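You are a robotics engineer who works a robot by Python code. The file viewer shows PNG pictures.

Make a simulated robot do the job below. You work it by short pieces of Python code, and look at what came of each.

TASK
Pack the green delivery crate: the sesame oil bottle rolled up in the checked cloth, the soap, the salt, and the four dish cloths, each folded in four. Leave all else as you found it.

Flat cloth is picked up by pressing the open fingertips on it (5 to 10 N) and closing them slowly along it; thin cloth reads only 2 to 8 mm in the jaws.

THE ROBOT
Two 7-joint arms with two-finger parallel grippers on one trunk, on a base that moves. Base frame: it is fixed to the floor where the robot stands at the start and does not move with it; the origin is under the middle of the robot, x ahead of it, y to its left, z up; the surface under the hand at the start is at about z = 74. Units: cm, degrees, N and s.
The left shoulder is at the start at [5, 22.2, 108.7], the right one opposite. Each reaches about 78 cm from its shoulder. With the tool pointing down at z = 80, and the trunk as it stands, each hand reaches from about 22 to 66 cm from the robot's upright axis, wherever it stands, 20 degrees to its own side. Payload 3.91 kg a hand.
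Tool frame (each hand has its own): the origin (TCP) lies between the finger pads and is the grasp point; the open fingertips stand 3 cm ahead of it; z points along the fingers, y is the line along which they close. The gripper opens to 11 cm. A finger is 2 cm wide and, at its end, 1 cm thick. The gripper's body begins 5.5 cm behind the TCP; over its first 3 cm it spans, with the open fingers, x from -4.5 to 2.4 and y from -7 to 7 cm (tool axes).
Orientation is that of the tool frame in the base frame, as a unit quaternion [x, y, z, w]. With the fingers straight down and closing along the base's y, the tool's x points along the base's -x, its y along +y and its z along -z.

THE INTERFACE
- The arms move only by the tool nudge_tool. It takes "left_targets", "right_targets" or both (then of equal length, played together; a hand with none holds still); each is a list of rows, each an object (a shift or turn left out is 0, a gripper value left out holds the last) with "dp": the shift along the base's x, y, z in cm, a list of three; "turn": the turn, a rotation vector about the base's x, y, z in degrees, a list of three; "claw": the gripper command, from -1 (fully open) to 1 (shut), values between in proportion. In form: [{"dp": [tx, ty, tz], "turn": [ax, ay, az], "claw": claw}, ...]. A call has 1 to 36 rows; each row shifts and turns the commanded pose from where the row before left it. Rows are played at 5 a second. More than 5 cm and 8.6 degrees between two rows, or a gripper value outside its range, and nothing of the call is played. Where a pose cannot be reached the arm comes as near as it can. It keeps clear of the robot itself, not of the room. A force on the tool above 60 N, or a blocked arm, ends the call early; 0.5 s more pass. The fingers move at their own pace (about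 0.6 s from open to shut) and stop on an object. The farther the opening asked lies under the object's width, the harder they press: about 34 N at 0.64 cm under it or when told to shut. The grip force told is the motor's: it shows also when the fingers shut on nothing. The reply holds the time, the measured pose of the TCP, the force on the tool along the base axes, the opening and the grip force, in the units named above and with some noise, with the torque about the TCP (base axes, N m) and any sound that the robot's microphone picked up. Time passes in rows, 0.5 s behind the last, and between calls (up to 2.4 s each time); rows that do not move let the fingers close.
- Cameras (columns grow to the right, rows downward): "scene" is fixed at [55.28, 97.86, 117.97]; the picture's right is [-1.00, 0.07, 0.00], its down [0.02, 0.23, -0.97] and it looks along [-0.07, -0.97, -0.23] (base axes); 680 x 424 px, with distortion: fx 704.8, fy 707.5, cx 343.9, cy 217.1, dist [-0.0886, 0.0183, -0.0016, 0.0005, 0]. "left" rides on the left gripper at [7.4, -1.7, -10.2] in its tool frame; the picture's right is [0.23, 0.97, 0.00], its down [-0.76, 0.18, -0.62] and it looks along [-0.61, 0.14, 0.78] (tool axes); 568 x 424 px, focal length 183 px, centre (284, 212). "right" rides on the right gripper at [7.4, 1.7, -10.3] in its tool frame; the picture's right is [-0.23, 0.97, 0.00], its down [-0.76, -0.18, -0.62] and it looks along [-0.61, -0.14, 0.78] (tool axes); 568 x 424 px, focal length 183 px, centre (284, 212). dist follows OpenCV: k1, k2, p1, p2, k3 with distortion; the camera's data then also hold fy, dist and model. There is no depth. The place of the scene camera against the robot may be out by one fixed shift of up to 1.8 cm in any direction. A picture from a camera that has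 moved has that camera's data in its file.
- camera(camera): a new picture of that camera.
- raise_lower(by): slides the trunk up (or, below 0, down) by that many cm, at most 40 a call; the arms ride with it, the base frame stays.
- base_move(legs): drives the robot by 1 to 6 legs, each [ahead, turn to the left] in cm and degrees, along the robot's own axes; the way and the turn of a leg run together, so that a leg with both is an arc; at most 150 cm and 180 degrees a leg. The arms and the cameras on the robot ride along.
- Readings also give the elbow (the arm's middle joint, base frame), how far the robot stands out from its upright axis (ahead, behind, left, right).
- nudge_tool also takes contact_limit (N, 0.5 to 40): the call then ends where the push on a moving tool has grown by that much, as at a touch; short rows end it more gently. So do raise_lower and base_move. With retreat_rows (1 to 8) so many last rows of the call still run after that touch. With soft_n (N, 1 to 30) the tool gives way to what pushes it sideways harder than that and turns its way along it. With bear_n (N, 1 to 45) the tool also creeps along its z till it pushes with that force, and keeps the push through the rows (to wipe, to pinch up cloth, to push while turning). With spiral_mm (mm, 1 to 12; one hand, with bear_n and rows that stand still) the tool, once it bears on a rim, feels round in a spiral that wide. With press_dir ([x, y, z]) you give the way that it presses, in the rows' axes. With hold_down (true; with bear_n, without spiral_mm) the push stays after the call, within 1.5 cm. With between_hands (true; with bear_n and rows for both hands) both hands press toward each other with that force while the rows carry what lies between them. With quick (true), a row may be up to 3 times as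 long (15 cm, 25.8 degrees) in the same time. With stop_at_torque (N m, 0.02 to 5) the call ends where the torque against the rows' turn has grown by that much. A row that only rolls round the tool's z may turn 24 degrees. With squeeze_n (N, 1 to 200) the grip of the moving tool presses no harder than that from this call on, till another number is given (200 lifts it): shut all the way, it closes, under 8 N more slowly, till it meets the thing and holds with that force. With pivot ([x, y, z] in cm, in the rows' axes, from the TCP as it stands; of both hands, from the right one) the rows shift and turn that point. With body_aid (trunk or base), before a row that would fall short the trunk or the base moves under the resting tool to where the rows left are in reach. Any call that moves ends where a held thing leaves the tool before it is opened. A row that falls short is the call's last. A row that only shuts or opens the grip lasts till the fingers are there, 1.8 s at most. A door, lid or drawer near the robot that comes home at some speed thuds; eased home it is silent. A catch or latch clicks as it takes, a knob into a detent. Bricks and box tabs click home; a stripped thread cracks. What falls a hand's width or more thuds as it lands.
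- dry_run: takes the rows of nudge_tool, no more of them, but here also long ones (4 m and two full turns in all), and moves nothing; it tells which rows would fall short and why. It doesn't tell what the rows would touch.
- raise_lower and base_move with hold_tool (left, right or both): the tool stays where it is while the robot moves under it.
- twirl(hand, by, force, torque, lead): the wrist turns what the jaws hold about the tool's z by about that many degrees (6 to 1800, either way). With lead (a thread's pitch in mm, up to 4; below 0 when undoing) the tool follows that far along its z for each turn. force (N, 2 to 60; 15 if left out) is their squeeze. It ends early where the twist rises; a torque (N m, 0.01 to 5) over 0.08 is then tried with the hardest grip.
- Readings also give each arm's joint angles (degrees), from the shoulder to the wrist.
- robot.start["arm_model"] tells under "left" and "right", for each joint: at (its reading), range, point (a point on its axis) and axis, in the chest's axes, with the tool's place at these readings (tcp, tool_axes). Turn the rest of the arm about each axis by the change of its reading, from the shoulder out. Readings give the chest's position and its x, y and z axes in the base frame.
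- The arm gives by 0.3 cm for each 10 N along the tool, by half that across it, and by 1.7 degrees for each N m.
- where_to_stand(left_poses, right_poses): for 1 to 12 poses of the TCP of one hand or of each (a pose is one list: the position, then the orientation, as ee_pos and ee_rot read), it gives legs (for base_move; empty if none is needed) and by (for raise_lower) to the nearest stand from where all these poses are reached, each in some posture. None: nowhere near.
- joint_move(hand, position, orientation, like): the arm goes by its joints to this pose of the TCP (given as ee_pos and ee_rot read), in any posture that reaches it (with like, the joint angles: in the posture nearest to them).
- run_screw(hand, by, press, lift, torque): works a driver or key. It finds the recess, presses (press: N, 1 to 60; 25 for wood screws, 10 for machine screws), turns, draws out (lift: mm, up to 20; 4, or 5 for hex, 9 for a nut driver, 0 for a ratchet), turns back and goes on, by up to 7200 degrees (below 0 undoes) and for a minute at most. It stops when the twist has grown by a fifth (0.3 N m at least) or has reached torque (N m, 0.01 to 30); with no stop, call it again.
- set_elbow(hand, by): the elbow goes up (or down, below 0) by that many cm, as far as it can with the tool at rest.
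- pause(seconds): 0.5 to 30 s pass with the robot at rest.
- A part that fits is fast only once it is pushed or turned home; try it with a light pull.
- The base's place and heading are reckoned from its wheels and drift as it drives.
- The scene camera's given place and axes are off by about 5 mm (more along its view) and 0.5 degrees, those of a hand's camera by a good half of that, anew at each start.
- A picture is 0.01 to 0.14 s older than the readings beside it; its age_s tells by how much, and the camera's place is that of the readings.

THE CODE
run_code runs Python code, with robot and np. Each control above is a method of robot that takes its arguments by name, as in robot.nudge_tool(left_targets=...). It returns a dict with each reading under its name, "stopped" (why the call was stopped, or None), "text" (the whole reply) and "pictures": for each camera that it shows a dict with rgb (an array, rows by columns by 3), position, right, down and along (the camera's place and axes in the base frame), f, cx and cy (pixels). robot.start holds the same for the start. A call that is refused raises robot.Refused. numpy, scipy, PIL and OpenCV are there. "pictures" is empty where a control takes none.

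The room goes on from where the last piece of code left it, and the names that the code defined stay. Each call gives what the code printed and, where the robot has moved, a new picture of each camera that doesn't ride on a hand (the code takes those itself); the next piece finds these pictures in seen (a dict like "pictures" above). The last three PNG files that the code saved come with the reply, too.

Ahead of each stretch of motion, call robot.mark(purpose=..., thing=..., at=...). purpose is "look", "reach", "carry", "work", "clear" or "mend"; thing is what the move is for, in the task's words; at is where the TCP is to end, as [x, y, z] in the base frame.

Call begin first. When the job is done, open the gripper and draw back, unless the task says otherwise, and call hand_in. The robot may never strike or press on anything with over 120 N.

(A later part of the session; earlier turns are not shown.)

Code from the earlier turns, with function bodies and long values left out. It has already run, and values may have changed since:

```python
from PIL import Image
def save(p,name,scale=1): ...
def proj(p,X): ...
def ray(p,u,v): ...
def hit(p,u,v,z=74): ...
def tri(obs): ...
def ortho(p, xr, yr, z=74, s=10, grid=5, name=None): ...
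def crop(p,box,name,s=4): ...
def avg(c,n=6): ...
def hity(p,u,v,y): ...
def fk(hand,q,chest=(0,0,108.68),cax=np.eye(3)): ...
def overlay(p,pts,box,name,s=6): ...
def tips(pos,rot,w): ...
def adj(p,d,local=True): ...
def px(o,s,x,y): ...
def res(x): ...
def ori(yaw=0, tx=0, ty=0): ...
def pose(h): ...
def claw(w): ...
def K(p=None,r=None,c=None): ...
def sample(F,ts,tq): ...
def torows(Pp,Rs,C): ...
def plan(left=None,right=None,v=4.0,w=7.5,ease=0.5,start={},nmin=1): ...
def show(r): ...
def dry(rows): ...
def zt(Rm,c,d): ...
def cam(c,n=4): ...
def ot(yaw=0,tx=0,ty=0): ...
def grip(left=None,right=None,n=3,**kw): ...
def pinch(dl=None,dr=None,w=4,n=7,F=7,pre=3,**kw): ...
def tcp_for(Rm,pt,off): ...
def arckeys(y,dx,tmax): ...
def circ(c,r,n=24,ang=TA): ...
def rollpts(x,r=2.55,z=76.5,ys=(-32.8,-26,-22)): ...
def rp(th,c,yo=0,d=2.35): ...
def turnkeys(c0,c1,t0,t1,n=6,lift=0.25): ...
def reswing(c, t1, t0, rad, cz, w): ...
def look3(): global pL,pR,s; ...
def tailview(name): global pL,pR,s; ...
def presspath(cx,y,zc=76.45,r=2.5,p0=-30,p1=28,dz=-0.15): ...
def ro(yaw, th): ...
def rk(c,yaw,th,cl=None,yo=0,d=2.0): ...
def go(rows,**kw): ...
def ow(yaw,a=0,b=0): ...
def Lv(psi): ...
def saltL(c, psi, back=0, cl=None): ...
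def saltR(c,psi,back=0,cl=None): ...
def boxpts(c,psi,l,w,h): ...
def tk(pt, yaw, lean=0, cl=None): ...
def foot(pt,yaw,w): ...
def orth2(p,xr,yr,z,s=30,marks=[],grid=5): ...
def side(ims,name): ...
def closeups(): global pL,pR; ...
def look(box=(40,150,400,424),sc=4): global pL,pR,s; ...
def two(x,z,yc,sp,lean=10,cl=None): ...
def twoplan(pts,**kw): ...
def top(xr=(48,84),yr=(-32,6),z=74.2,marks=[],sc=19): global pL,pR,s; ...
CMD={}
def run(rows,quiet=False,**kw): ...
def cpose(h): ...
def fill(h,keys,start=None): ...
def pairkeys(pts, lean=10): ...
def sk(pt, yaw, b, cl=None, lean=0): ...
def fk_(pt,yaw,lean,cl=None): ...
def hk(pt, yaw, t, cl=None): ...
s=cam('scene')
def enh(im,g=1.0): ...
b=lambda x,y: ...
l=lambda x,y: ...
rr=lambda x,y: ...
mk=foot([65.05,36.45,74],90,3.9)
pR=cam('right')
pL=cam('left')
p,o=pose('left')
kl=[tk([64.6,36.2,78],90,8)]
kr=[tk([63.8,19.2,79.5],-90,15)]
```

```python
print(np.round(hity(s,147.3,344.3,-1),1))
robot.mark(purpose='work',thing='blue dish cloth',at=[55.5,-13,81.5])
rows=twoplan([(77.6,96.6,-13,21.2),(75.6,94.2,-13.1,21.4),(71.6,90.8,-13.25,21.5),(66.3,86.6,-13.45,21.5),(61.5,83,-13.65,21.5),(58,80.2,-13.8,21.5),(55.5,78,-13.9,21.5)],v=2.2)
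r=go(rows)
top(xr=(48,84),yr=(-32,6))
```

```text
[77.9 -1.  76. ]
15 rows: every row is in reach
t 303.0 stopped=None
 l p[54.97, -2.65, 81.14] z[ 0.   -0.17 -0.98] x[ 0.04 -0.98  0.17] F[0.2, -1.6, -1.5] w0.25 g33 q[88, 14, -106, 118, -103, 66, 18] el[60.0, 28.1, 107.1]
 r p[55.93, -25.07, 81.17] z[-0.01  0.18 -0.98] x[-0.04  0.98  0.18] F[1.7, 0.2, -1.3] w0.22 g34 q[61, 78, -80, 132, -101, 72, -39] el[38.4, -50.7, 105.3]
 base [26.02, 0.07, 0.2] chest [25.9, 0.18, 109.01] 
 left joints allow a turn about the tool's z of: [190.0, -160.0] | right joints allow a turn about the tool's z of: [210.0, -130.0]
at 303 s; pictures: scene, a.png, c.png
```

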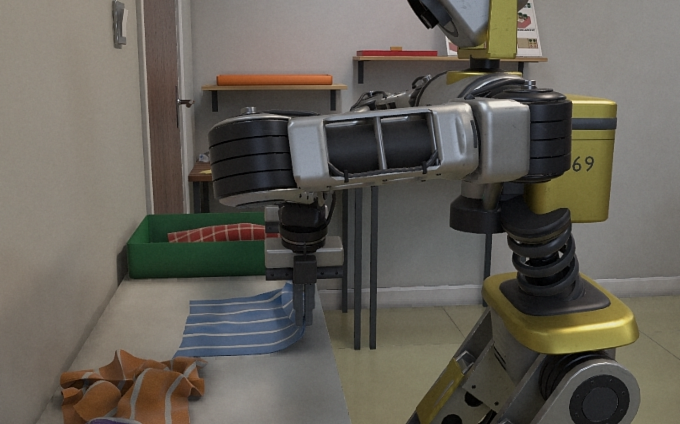

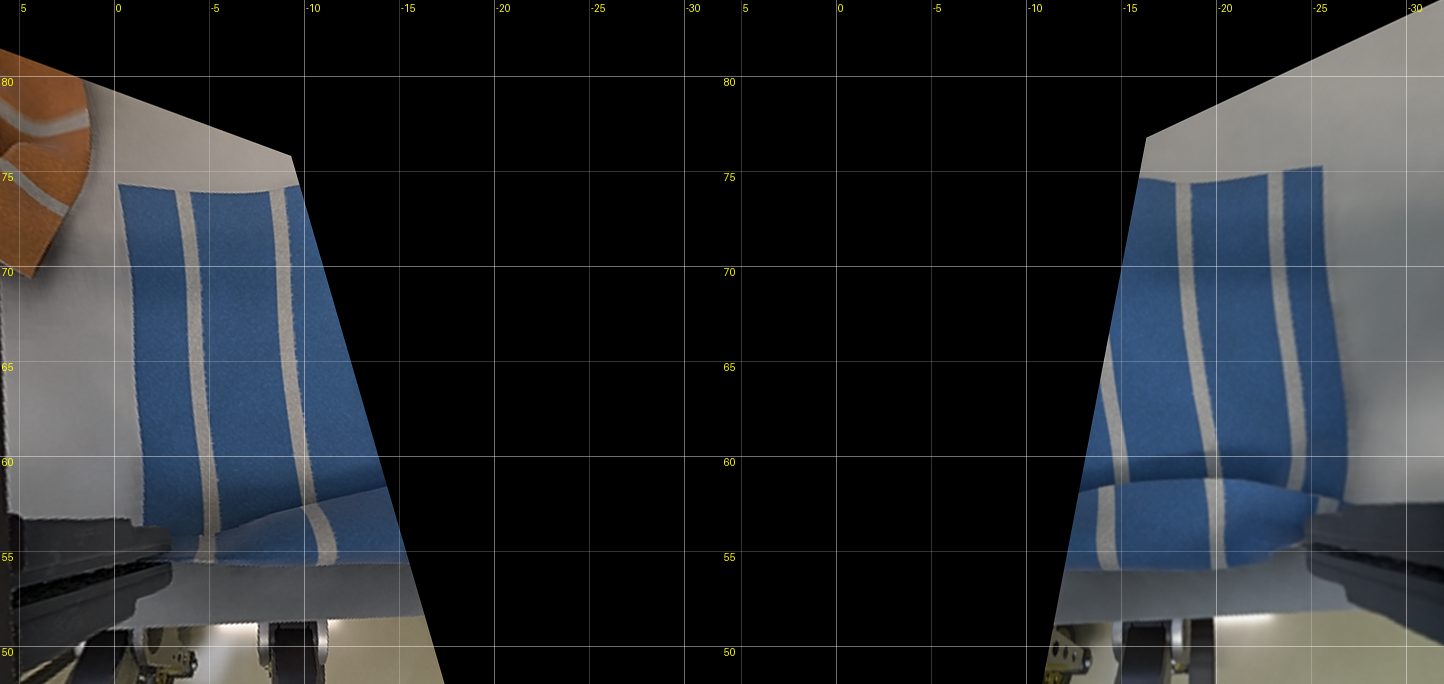

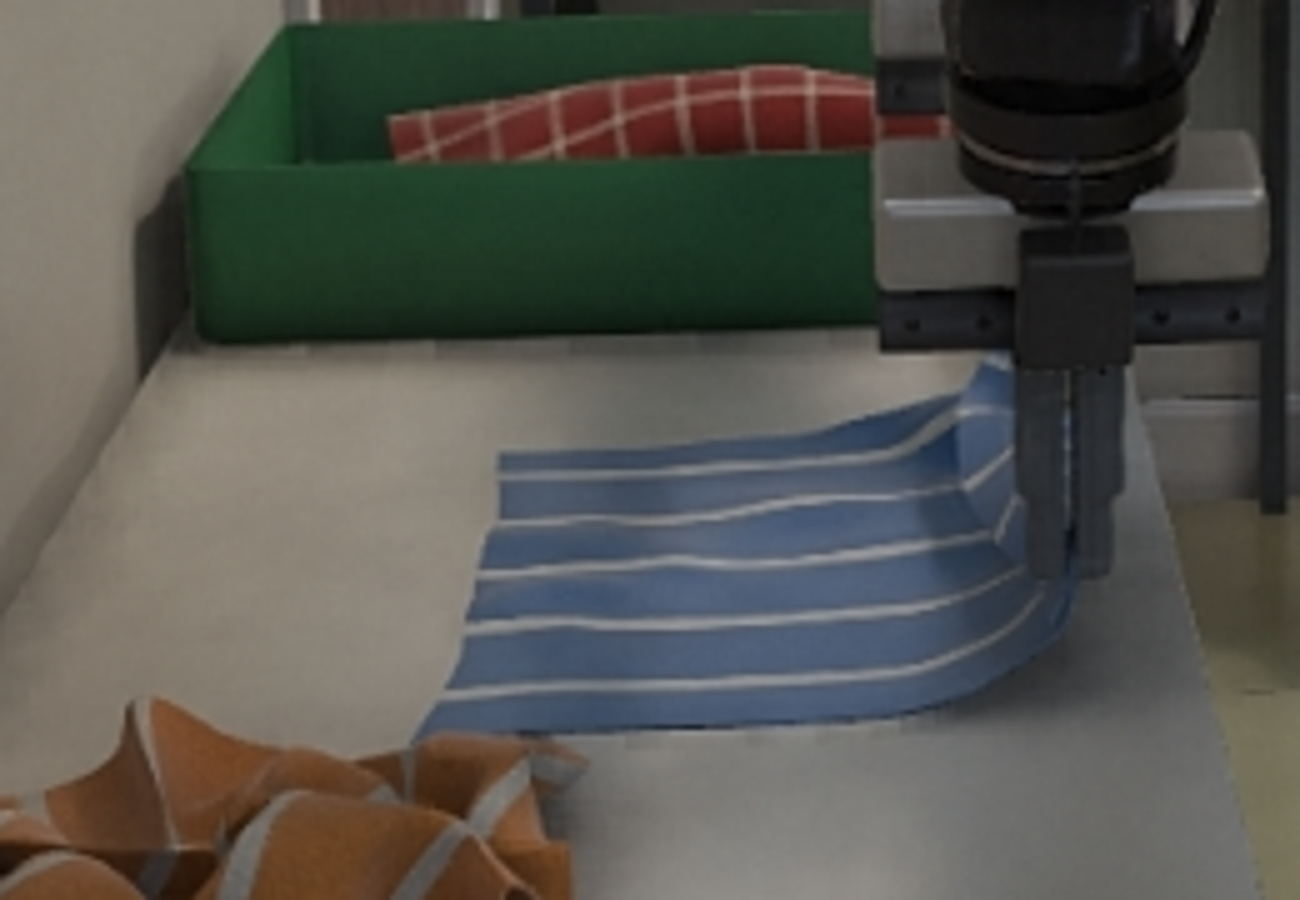

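```python
robot.mark(purpose='work',thing='blue dish cloth',at=[70.5,-13,79])
rows=plan(**pairkeys([(56.6,-3.0,57.2,-24.55,79.9),(61.3,-2.7,61.6,-24.35,81.4),(66.4,-2.35,66.5,-24.1,80.1),(69.6,-2.1,69.5,-23.9,77.3)]),v=2.0)
r=go(rows)
top(xr=(54,82),yr=(-31,5),sc=20)
```

```text
10 rows: every row is in reach
t 305.6 stopped=None
 l p[69.57, -1.55, 80.42] z[ 0.01 -0.17 -0.98] x[-0.01 -0.98  0.17] F[0.3, -1.3, -0.5] w0.25 g34 q[86, 14, -103, 88, -91, 66, -17] el[60.0, 28.1, 106.3]
 r p[69.53, -24.48, 80.44] z[ 0.    0.17 -0.98] x[0.01 0.98 0.17] F[-0.1, -0.8, 1.2] w0.22 g34 q[68, 58, -79, 102, -96, 77, -47] el[47.4, -46.1, 102.4]
 base [26.02, 0.07, 0.2] chest [25.89, 0.17, 108.7] 
 left joints allow a turn about the tool's z of: [150.0, -190.0] | right joints allow a turn about the tool's z of: [220.0, -120.0]
at 306 s; pictures: scene, a.png, c.png
```

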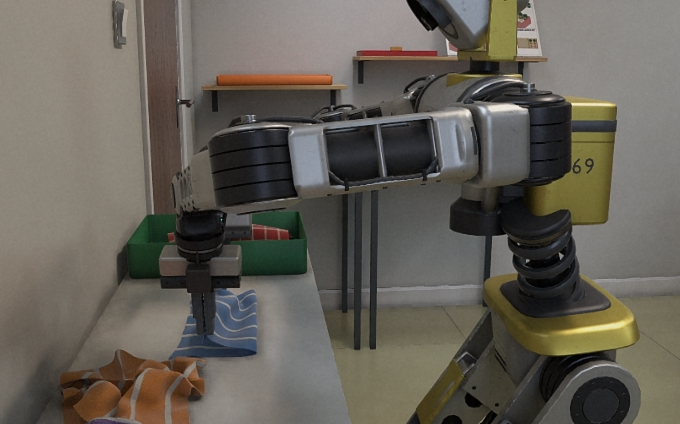

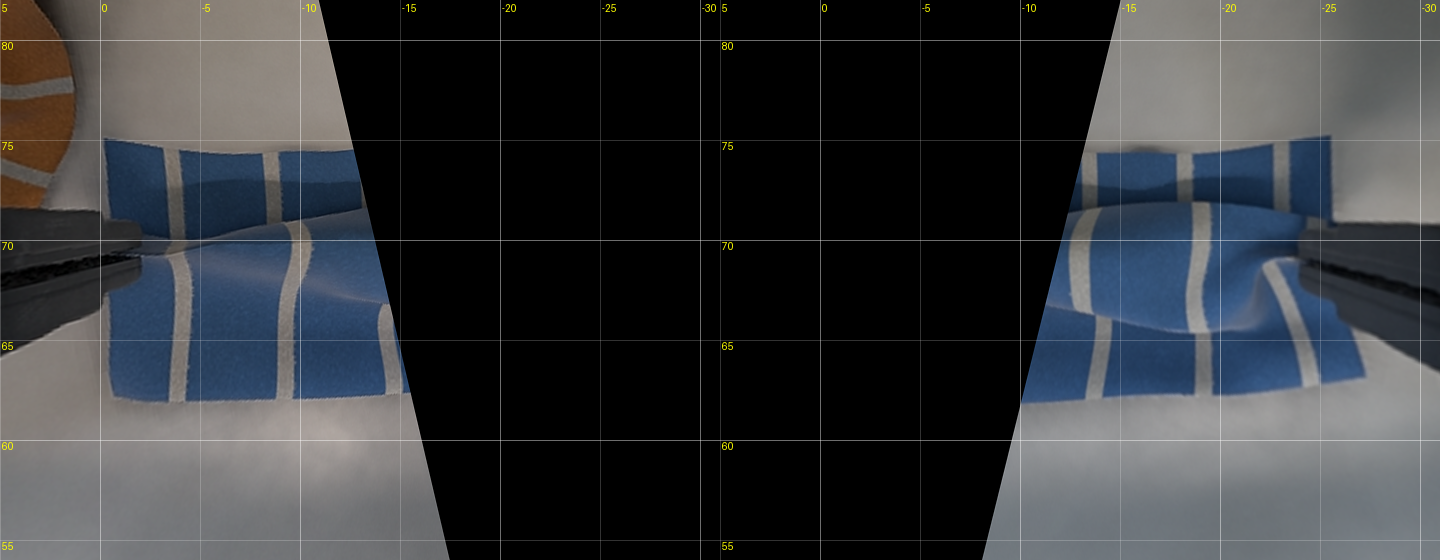

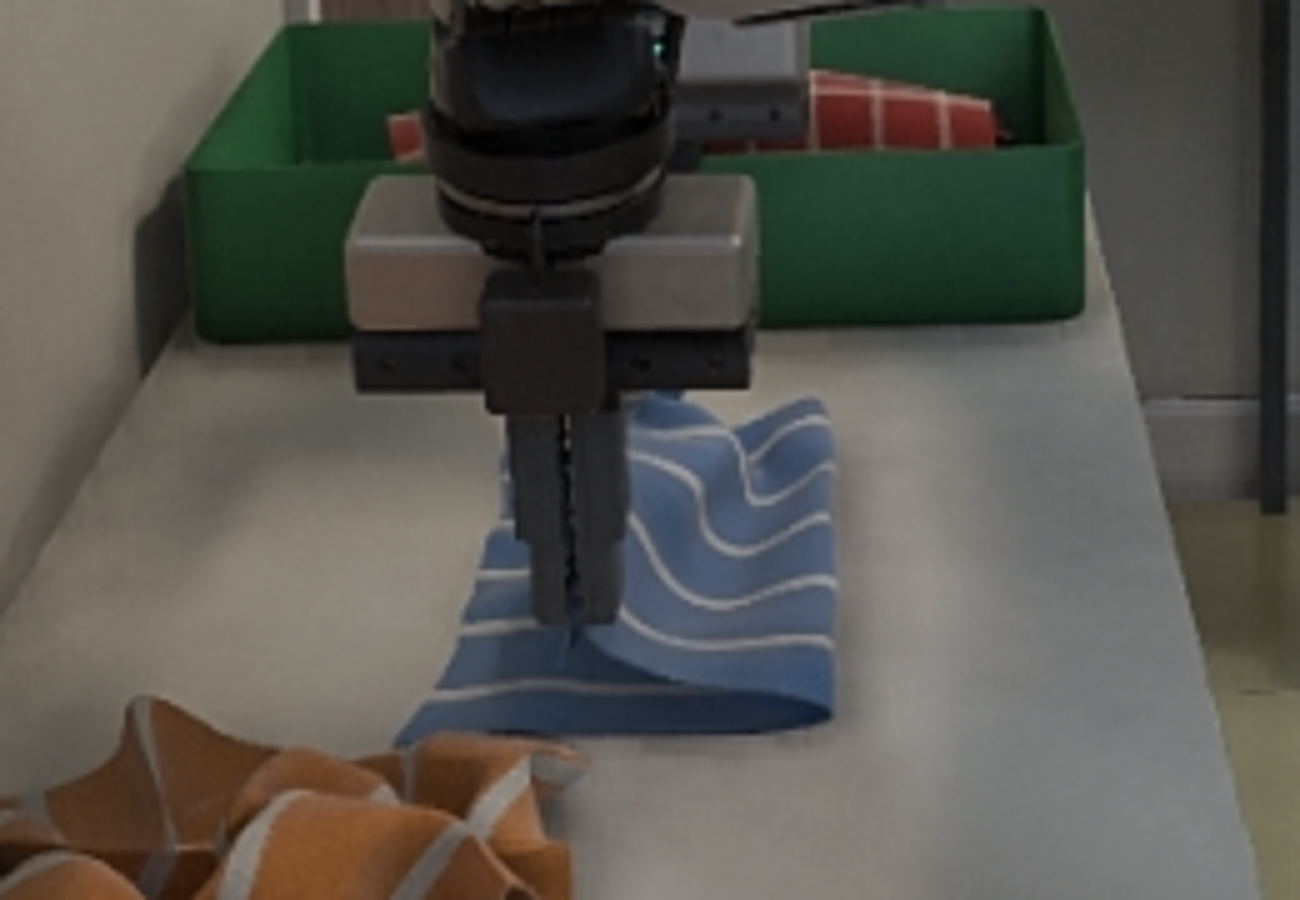

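```python
def pk(xl,yl,xr,yr,z,t,cl=None,lean=10):
    return sk([xl,yl,z],90,-t,cl,lean),sk([xr,yr,z],-90,t,cl,lean)
ks=[pk(70.5,-2.1,69.8,-23.8,76.7,16)]
r=go(plan(left=[k[0] for k in ks],right=[k[1] for k in ks],v=1.0,w=5),quiet=True)
robot.mark(purpose='clear',thing='blue dish cloth',at=[71,-13,85])
ks=[pk(71.5,-2.1,70.8,-23.8,77.1,18,claw(2.6)),pk(72.2,-2.1,71.5,-23.8,78.4,18,claw(4.5)),pk(71.5,-2.1,70.8,-23.8,83,10,claw(4.5))]
r=go(plan(left=[k[0] for k in ks],right=[k[1] for k in ks],v=[0.5,1,2.5],w=5))
top(xr=(54,82),yr=(-31,5),sc=20)
```

```text
5 rows: every row is in reach
7 rows: every row is in reach
t 309.2 stopped=None
 l p[71.07, -1.54, 86.0] z[ 0.17 -0.17 -0.97] x[ 0.   -0.99  0.17] F[0.5, -0.7, -1.1] w4.50 g0 q[94, 16, -103, 95, -96, 66, -9] el[59.9, 28.8, 110.3]
 r p[70.39, -24.3, 85.96] z[ 0.17  0.17 -0.97] x[0.   0.98 0.18] F[0.3, 0.2, 1.0] w4.54 g0 q[71, 62, -75, 110, -99, 77, -42] el[46.1, -47.3, 104.1]
 base [26.02, 0.07, 0.2] chest [25.9, 0.18, 108.66] 
 left joints allow a turn about the tool's z of: [160.0, -180.0] | right joints allow a turn about the tool's z of: [210.0, -130.0]
at 309 s; pictures: scene, a.png, c.png
```

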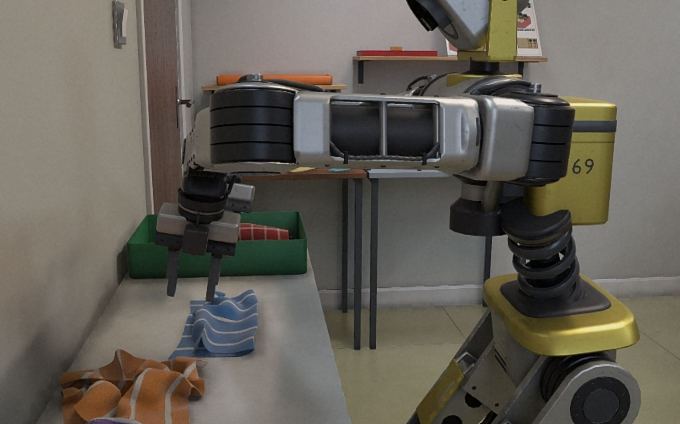

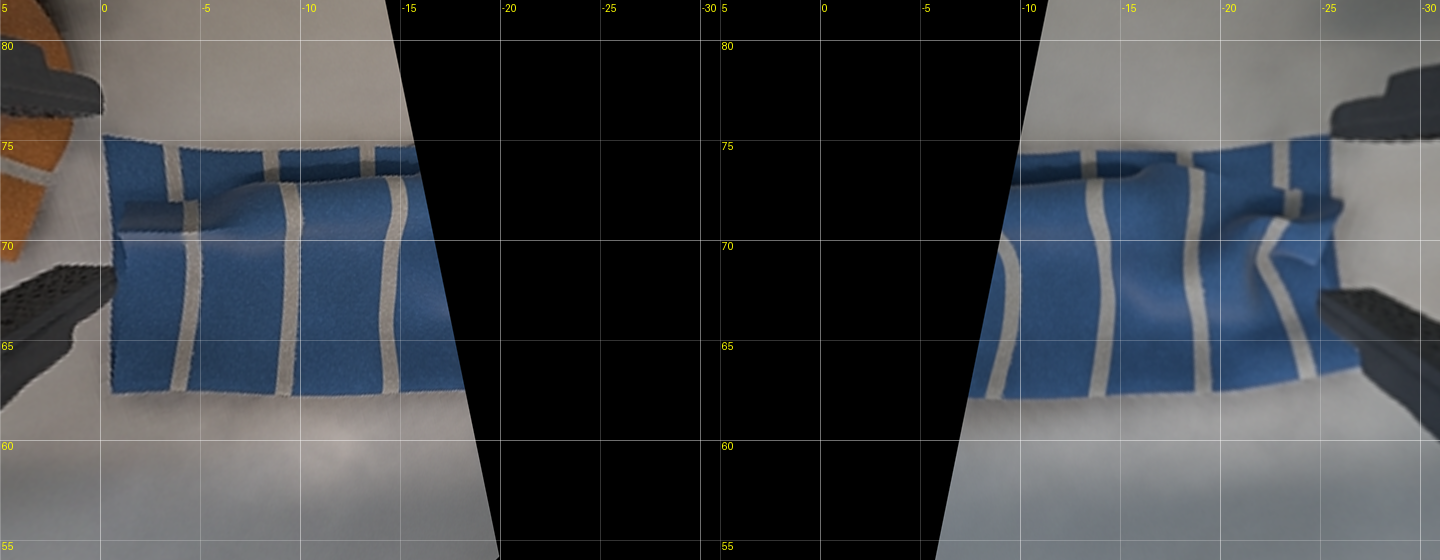

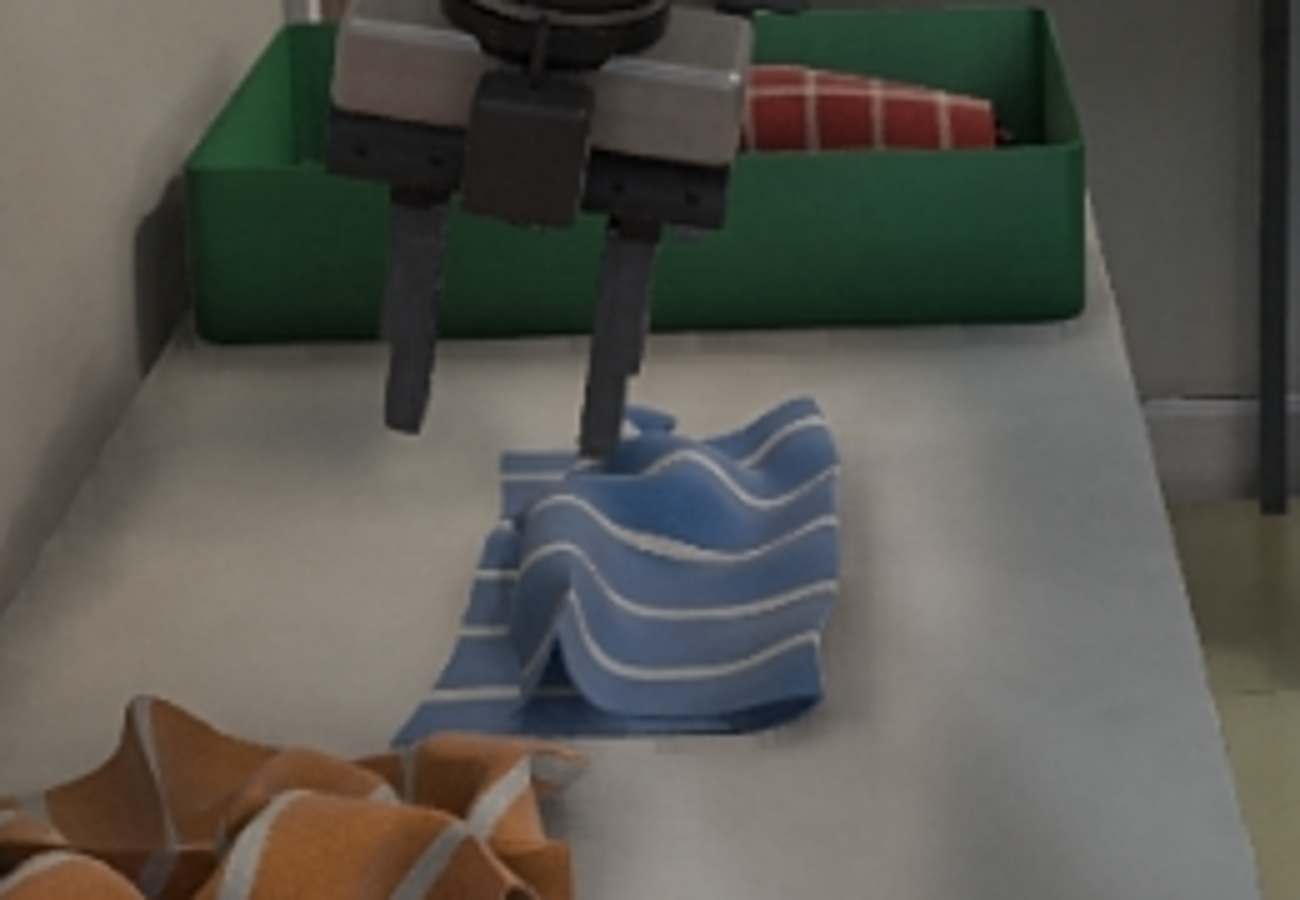

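```python
robot.mark(purpose='work',thing='blue dish cloth',at=[70.5,-13,77.4])
kl=[tk([69.2,-2.0,78.5],90,4,claw(3.9)),tk([69.0,-2.0,74.9],90,3,claw(3.9))]
kr=[tk([69.4,-24.4,78.5],-90,4,claw(3.9)),tk([69.25,-24.5,74.9],-90,3,claw(3.9))]
r=go(plan(left=kl,right=kr,v=[2,1.2]))
closeups()
s=cam('scene');crop(s,(150,270,290,370),'c.png',8)
```

```text
7 rows: every row is in reach
t 311.1 stopped=None
 l p[68.94, -1.86, 77.85] z[-0.   -0.05 -1.  ] x[-0.   -1.    0.05] F[-0.7, -0.6, 0.4] w3.89 g0 q[86, 9, -107, 84, -92, 69, -15] el[60.3, 25.2, 105.8]
 r p[69.2, -24.67, 77.91] z[ 0.    0.05 -1.  ] x[-0.    1.    0.05] F[-0.7, -1.6, 0.0] w3.92 g0 q[67, 55, -82, 102, -103, 79, -43] el[48.5, -45.1, 101.7]
 base [26.02, 0.07, 0.2] chest [25.9, 0.17, 108.78] 
 left joints allow a turn about the tool's z of: [150.0, -190.0] | right joints allow a turn about the tool's z of: [220.0, -130.0]
at 311 s; pictures: scene, x.png, a.png, c.png
```

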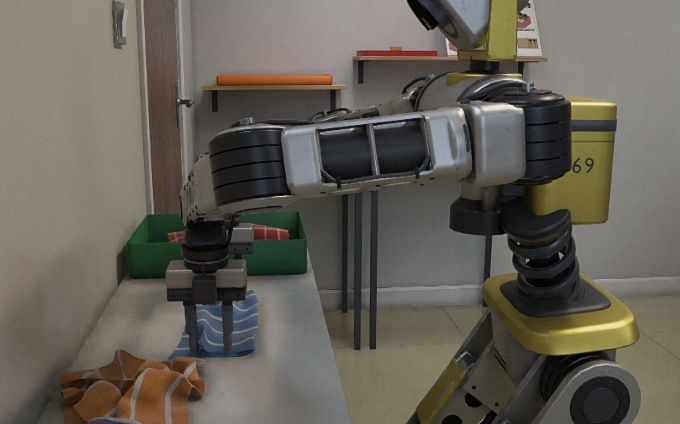

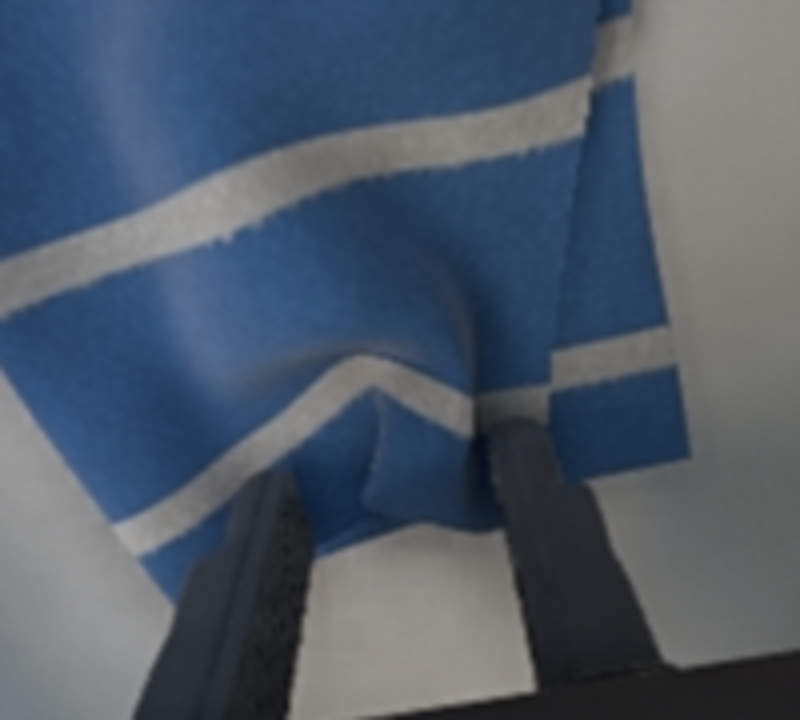

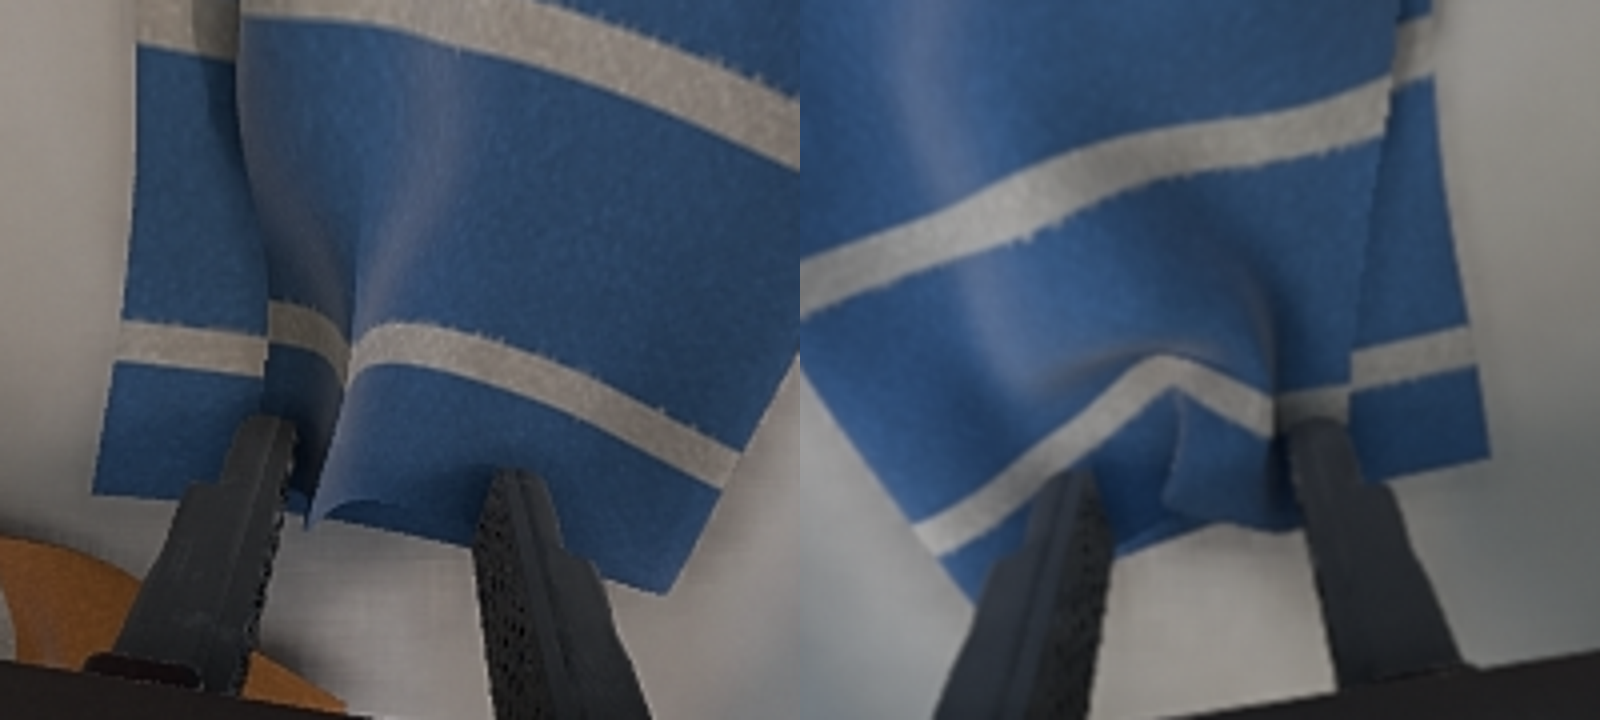

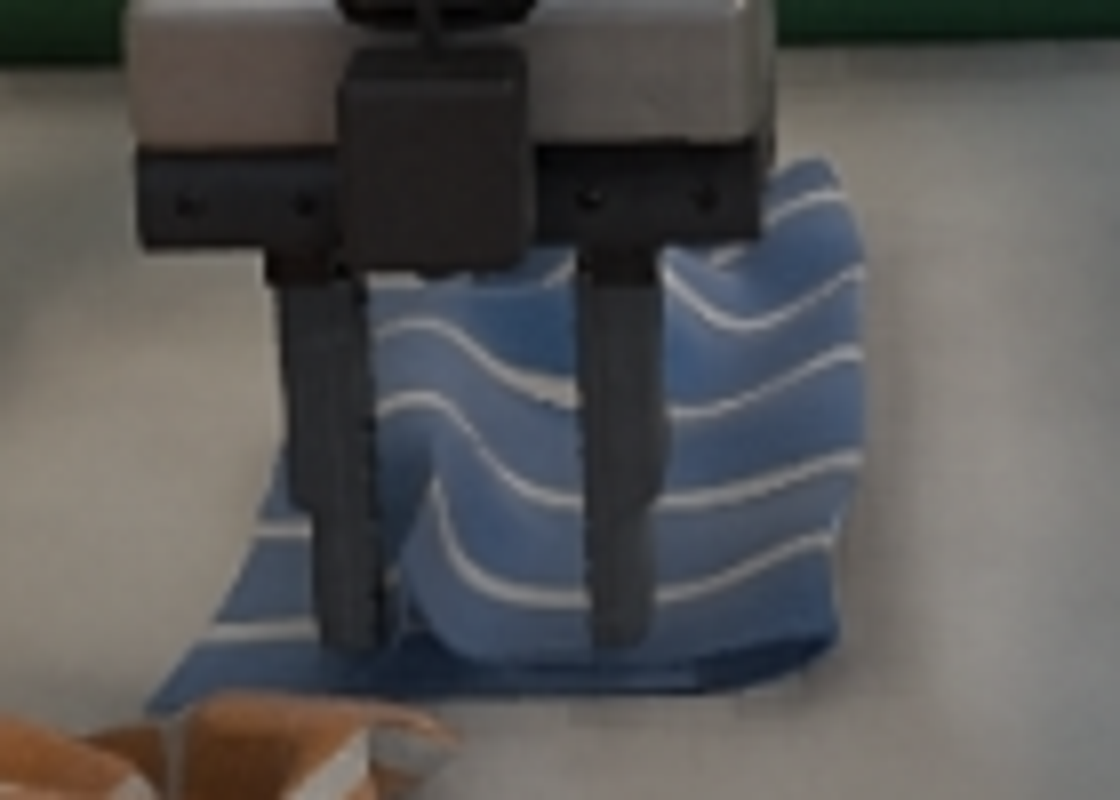

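```python
def spread(d,w0,w1,n=7,pre=3):
    return [{'claw':claw(w0)}]*pre+[{'dp':(np.array(d,float)/n).tolist(),'claw':float(c)} for c in np.linspace(claw(w0),claw(w1),n+1)[1:]]
r=run({'left':spread([1.7,0,0],3.9,7.2),'right':spread([1.7,0,0],3.9,7.2)},bear_n=6)
top(xr=(58,80),yr=(-31,5),sc=20)
pa=Image.open('a.png').copy(); closeups(); Image.open('a.png').save('b.png'); pa.save('a.png')
crop(s,(150,270,290,370),'c.png',8)
```

```text
t 313.6 stopped=None
 l p[70.58, -1.94, 77.29] z[-0.   -0.05 -1.  ] x[-0.   -1.    0.05] F[-2.3, -0.9, 5.7] w7.16 g0 q[84, 7, -107, 78, -91, 69, -19] el[60.3, 24.4, 105.2]
 r p[70.85, -24.62, 77.27] z[-0.    0.05 -1.  ] x[0.   1.   0.05] F[-0.9, -1.1, 4.4] w7.16 g0 q[67, 52, -82, 96, -103, 79, -46] el[49.5, -44.2, 101.2]
 base [26.02, 0.07, 0.2] chest [25.81, 0.19, 108.77] 
 left joints allow a turn about the tool's z of: [150.0, -190.0] | right joints allow a turn about the tool's z of: [220.0, -120.0]
at 314 s; pictures: scene, b.png, a.png, c.png
```

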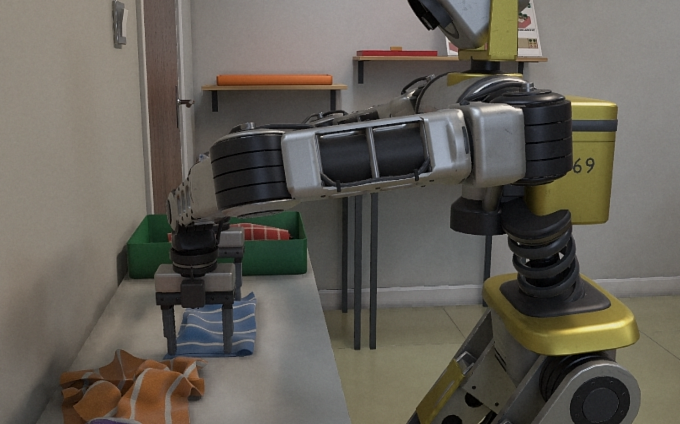

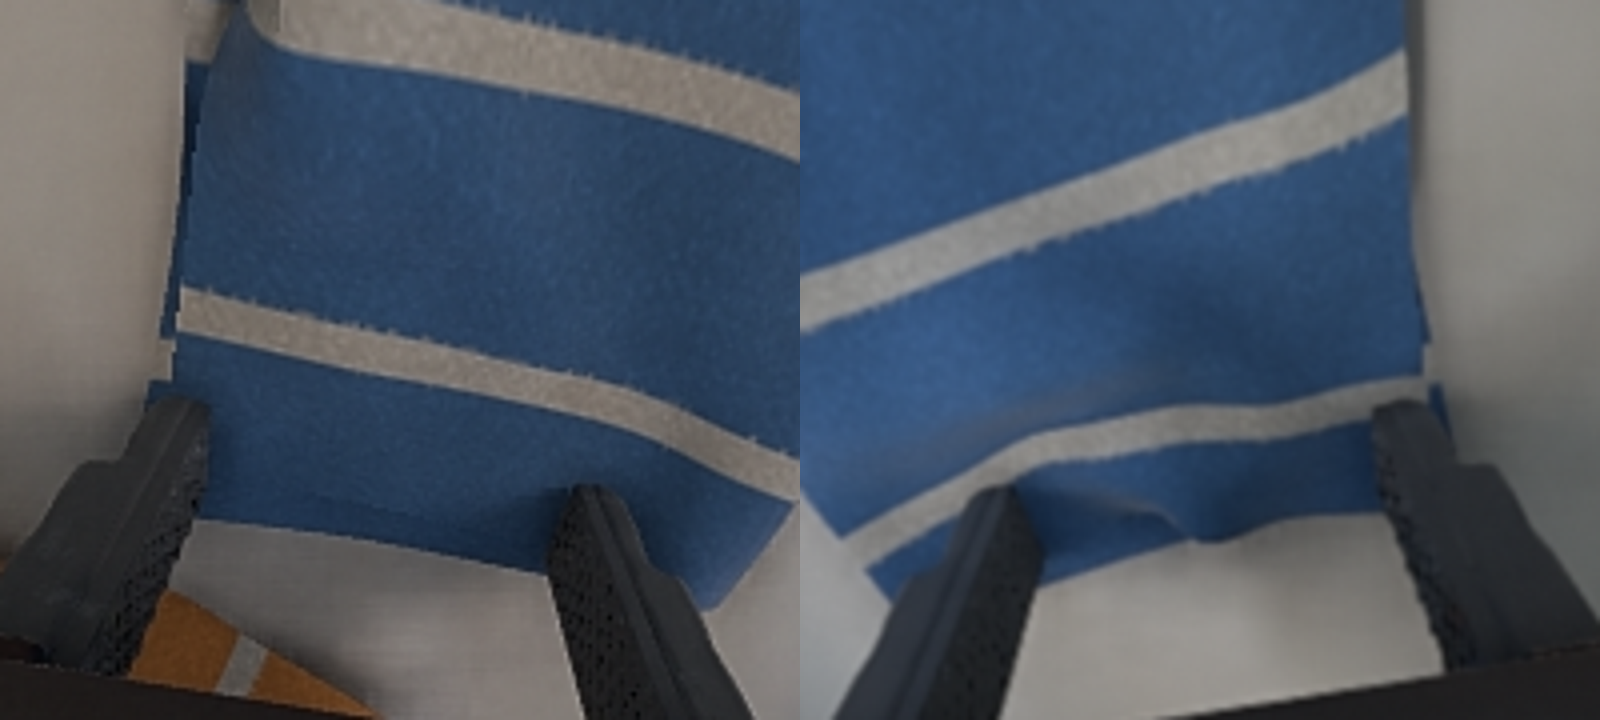

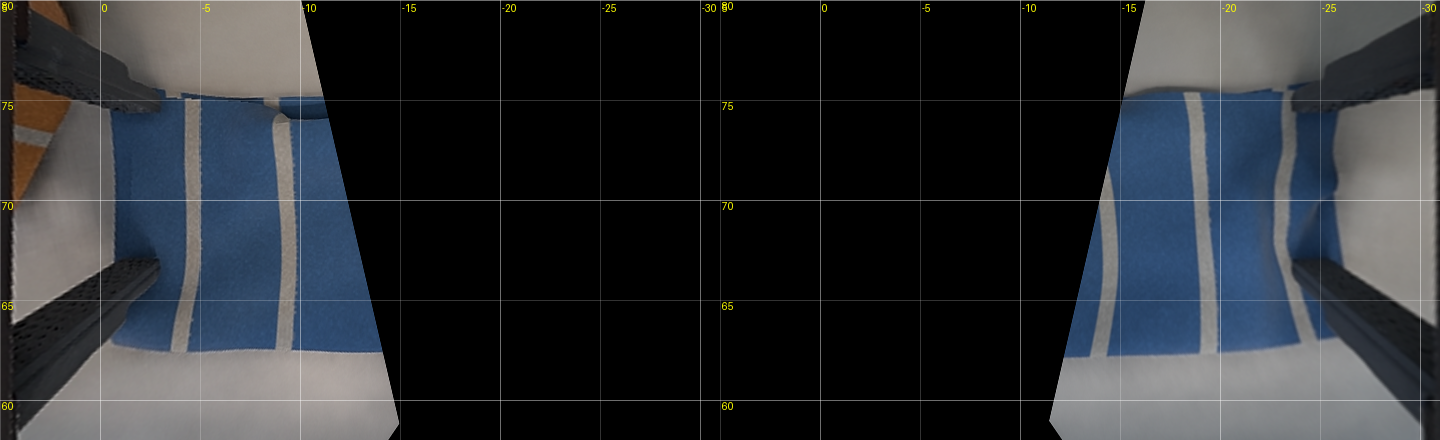

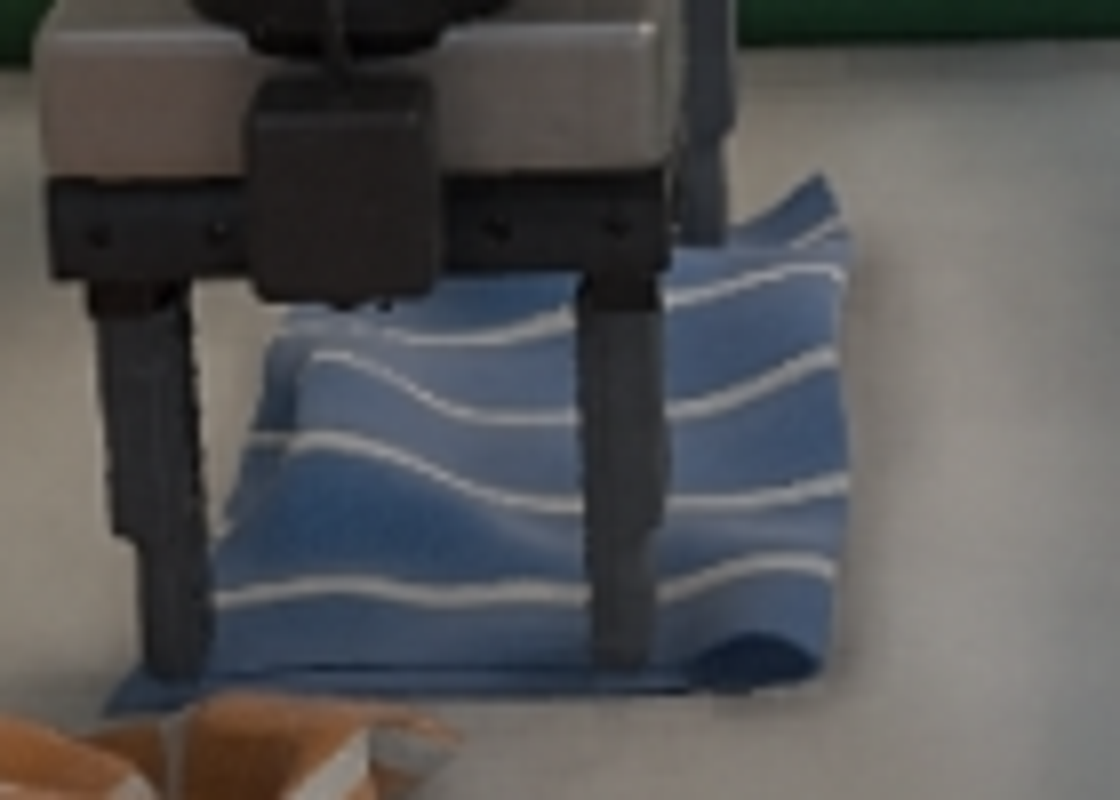

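```python
for h in('left','right'):
    p,o=pose(h); CMD[h]=(p-[0,0,0.15],o)
robot.mark(purpose='reach',thing='blue dish cloth',at=[69,-1,80])
kl=[tk([70.5,-1.7,77.5],90,4,claw(7.2)),tk([69,0.5,81],90,8,claw(6.5)),tk([62.5,11,85],90,13,claw(5)),tk([56,23,85],90,14,claw(3.9))]
kr=[tk([70.8,-24.4,77.5],-90,3,claw(7.2)),tk([70.5,-22.3,80],-90,2,claw(6.5)),tk([69.6,-12,81],-90,-2,claw(5)),tk([69,-1.3,77.5],-90,-6,claw(3.8))]
r=go(plan(left=kl,right=kr,v=[1.8,2.5,3.5,3.2]))
pR=cam('right',8);pL=cam('left',8);s=cam('scene')
mk=foot([69,-1.3,74],90,3.8)
orth2(pR,(58,80),(-12,8),74.3,40,mk).save('a.png')
save(pL,'b.png',2)
crop(s,(150,270,290,370),'c.png',8)
```

```text
13 rows: every row is in reach
t 316.6 stopped=None
 l p[56.06, 23.78, 88.04] z[ 0.   -0.25 -0.97] x[-0.   -0.97  0.25] F[1.3, -1.8, -1.5] w4.00 g0 q[95, 78, -101, 135, -86, 73, -35] el[38.5, 51.2, 109.1]
 r p[69.03, -0.99, 80.49] z[ 0.01 -0.1  -0.99] x[ 0.    0.99 -0.1 ] F[1.0, -1.0, 0.7] w3.78 g0 q[74, 12, -87, 87, -108, 94, -15] el[59.4, -26.2, 100.5]
 base [26.02, 0.07, 0.2] chest [25.91, 0.17, 108.77] 
 left joints allow a turn about the tool's z of: [130.0, -200.0] | right joints allow a turn about the tool's z of: [200.0, -150.0]
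at 317 s; pictures: scene, a.png, b.png, c.png
```

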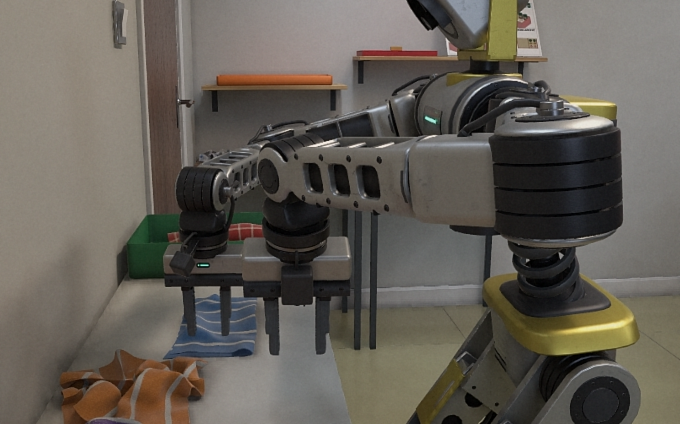

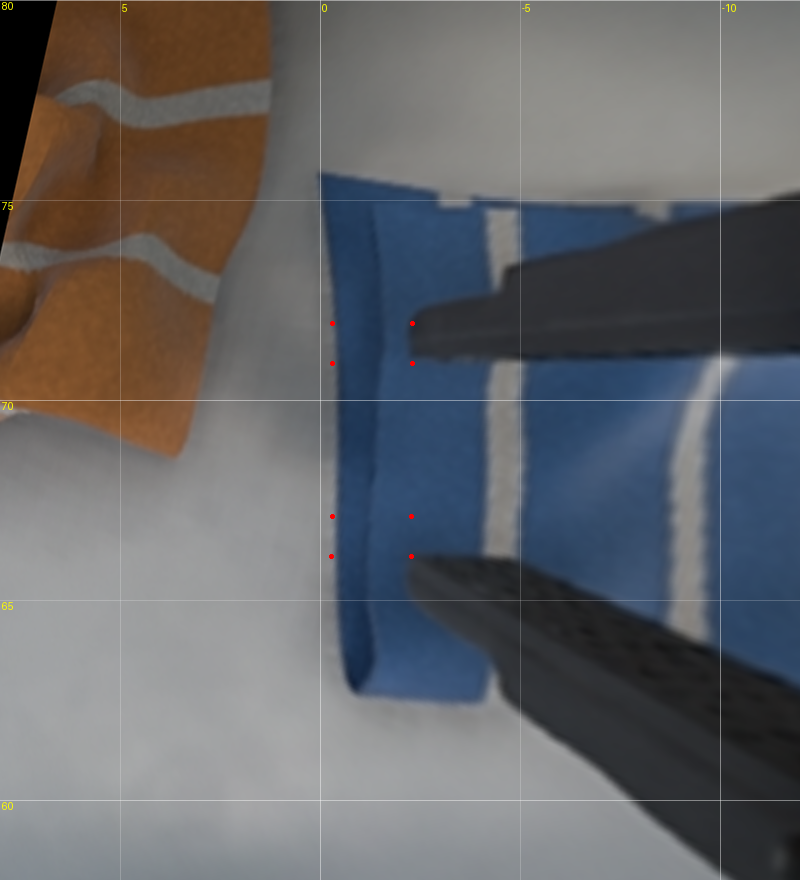

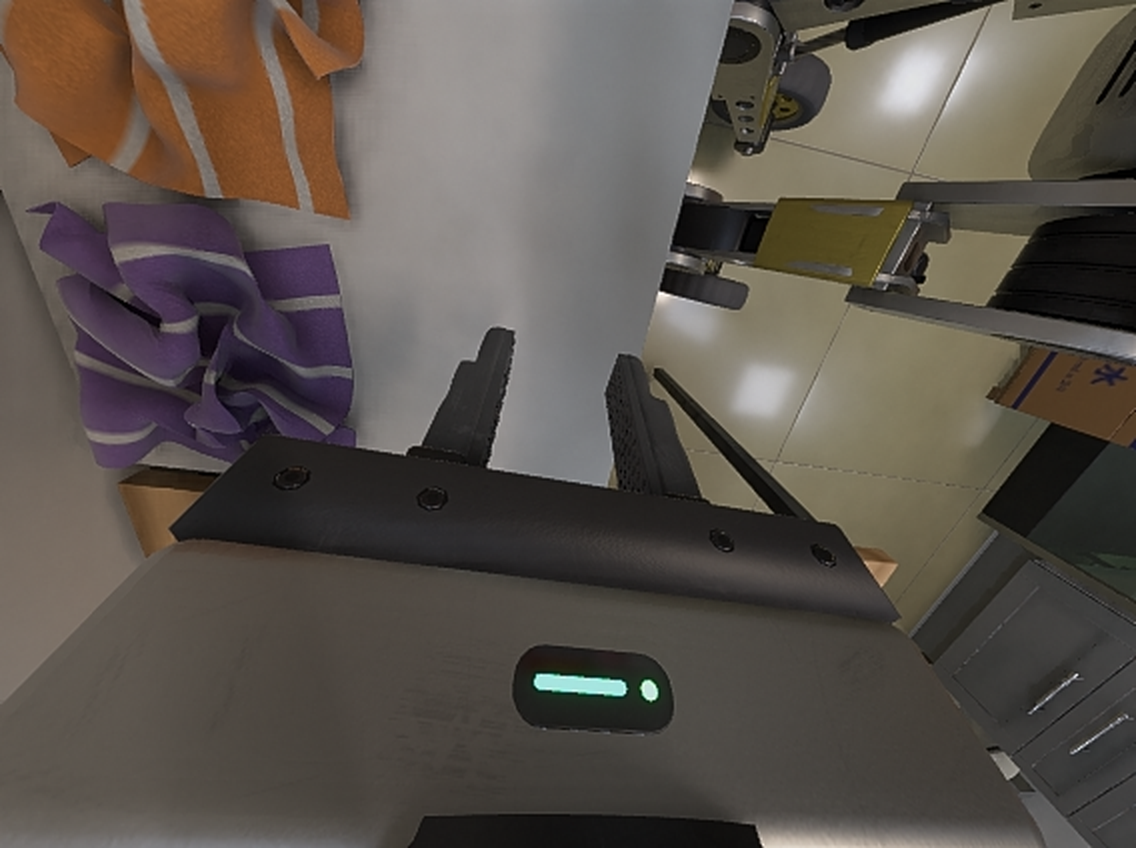

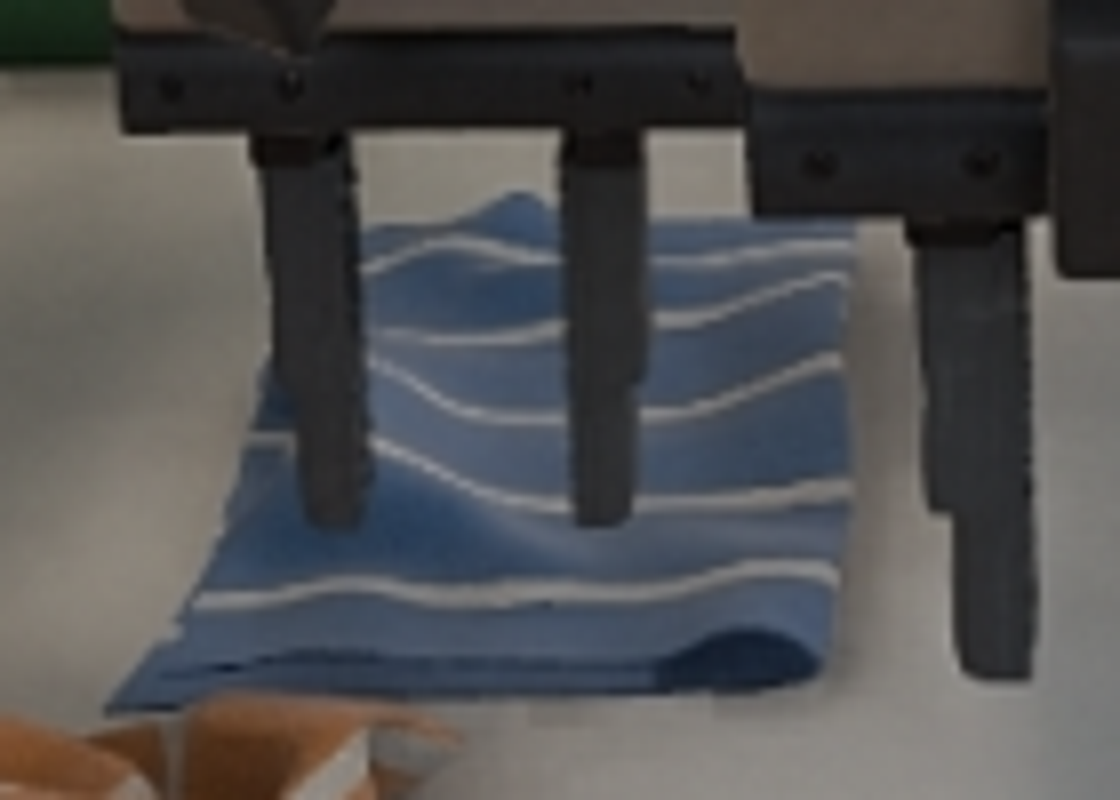

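```python
oL0=pL
r=run(plan(right=[tk([69,-1.3,74.6],-90,-6,claw(3.8))],v=1.5),quiet=True)
robot.mark(purpose='work',thing='blue dish cloth',at=[69,-1,77.3])
r=pinch(dr=[0,0,0],w=3.8,n=8,F=9,pre=3)
pR=cam('right');s=cam('scene')
crop(pR,(184,60,384,240),'b.png',5);crop(s,(150,270,290,370),'c.png',8)
```

```text
t 321.3 stopped=stopped in row 10 (right hand): the held thing left the tool; the commanded pose is now the measured one
 l p[56.02, 23.76, 88.06] z[ 0.   -0.24 -0.97] x[-0.   -0.97  0.24] F[1.8, -1.4, -1.4] w4.00 g0 q[95, 78, -101, 135, -86, 73, -35] el[38.5, 51.2, 109.1]
 r p[68.96, -1.05, 77.27] z[-0.   -0.1  -0.99] x[-0.    0.99 -0.1 ] F[-0.9, 1.2, 1.0] w0.50 g0 q[71, 12, -89, 84, -110, 91, -17] el[58.9, -26.1, 99.1]
 base [26.02, 0.07, 0.2] chest [25.88, 0.18, 108.75] 
 right joints allow a turn about the tool's z of: [210.0, -150.0] | stopped in row 10 (right hand): the held thing left the tool; the commanded pose is now the measured one
at 321 s; pictures: scene, b.png, c.png
```

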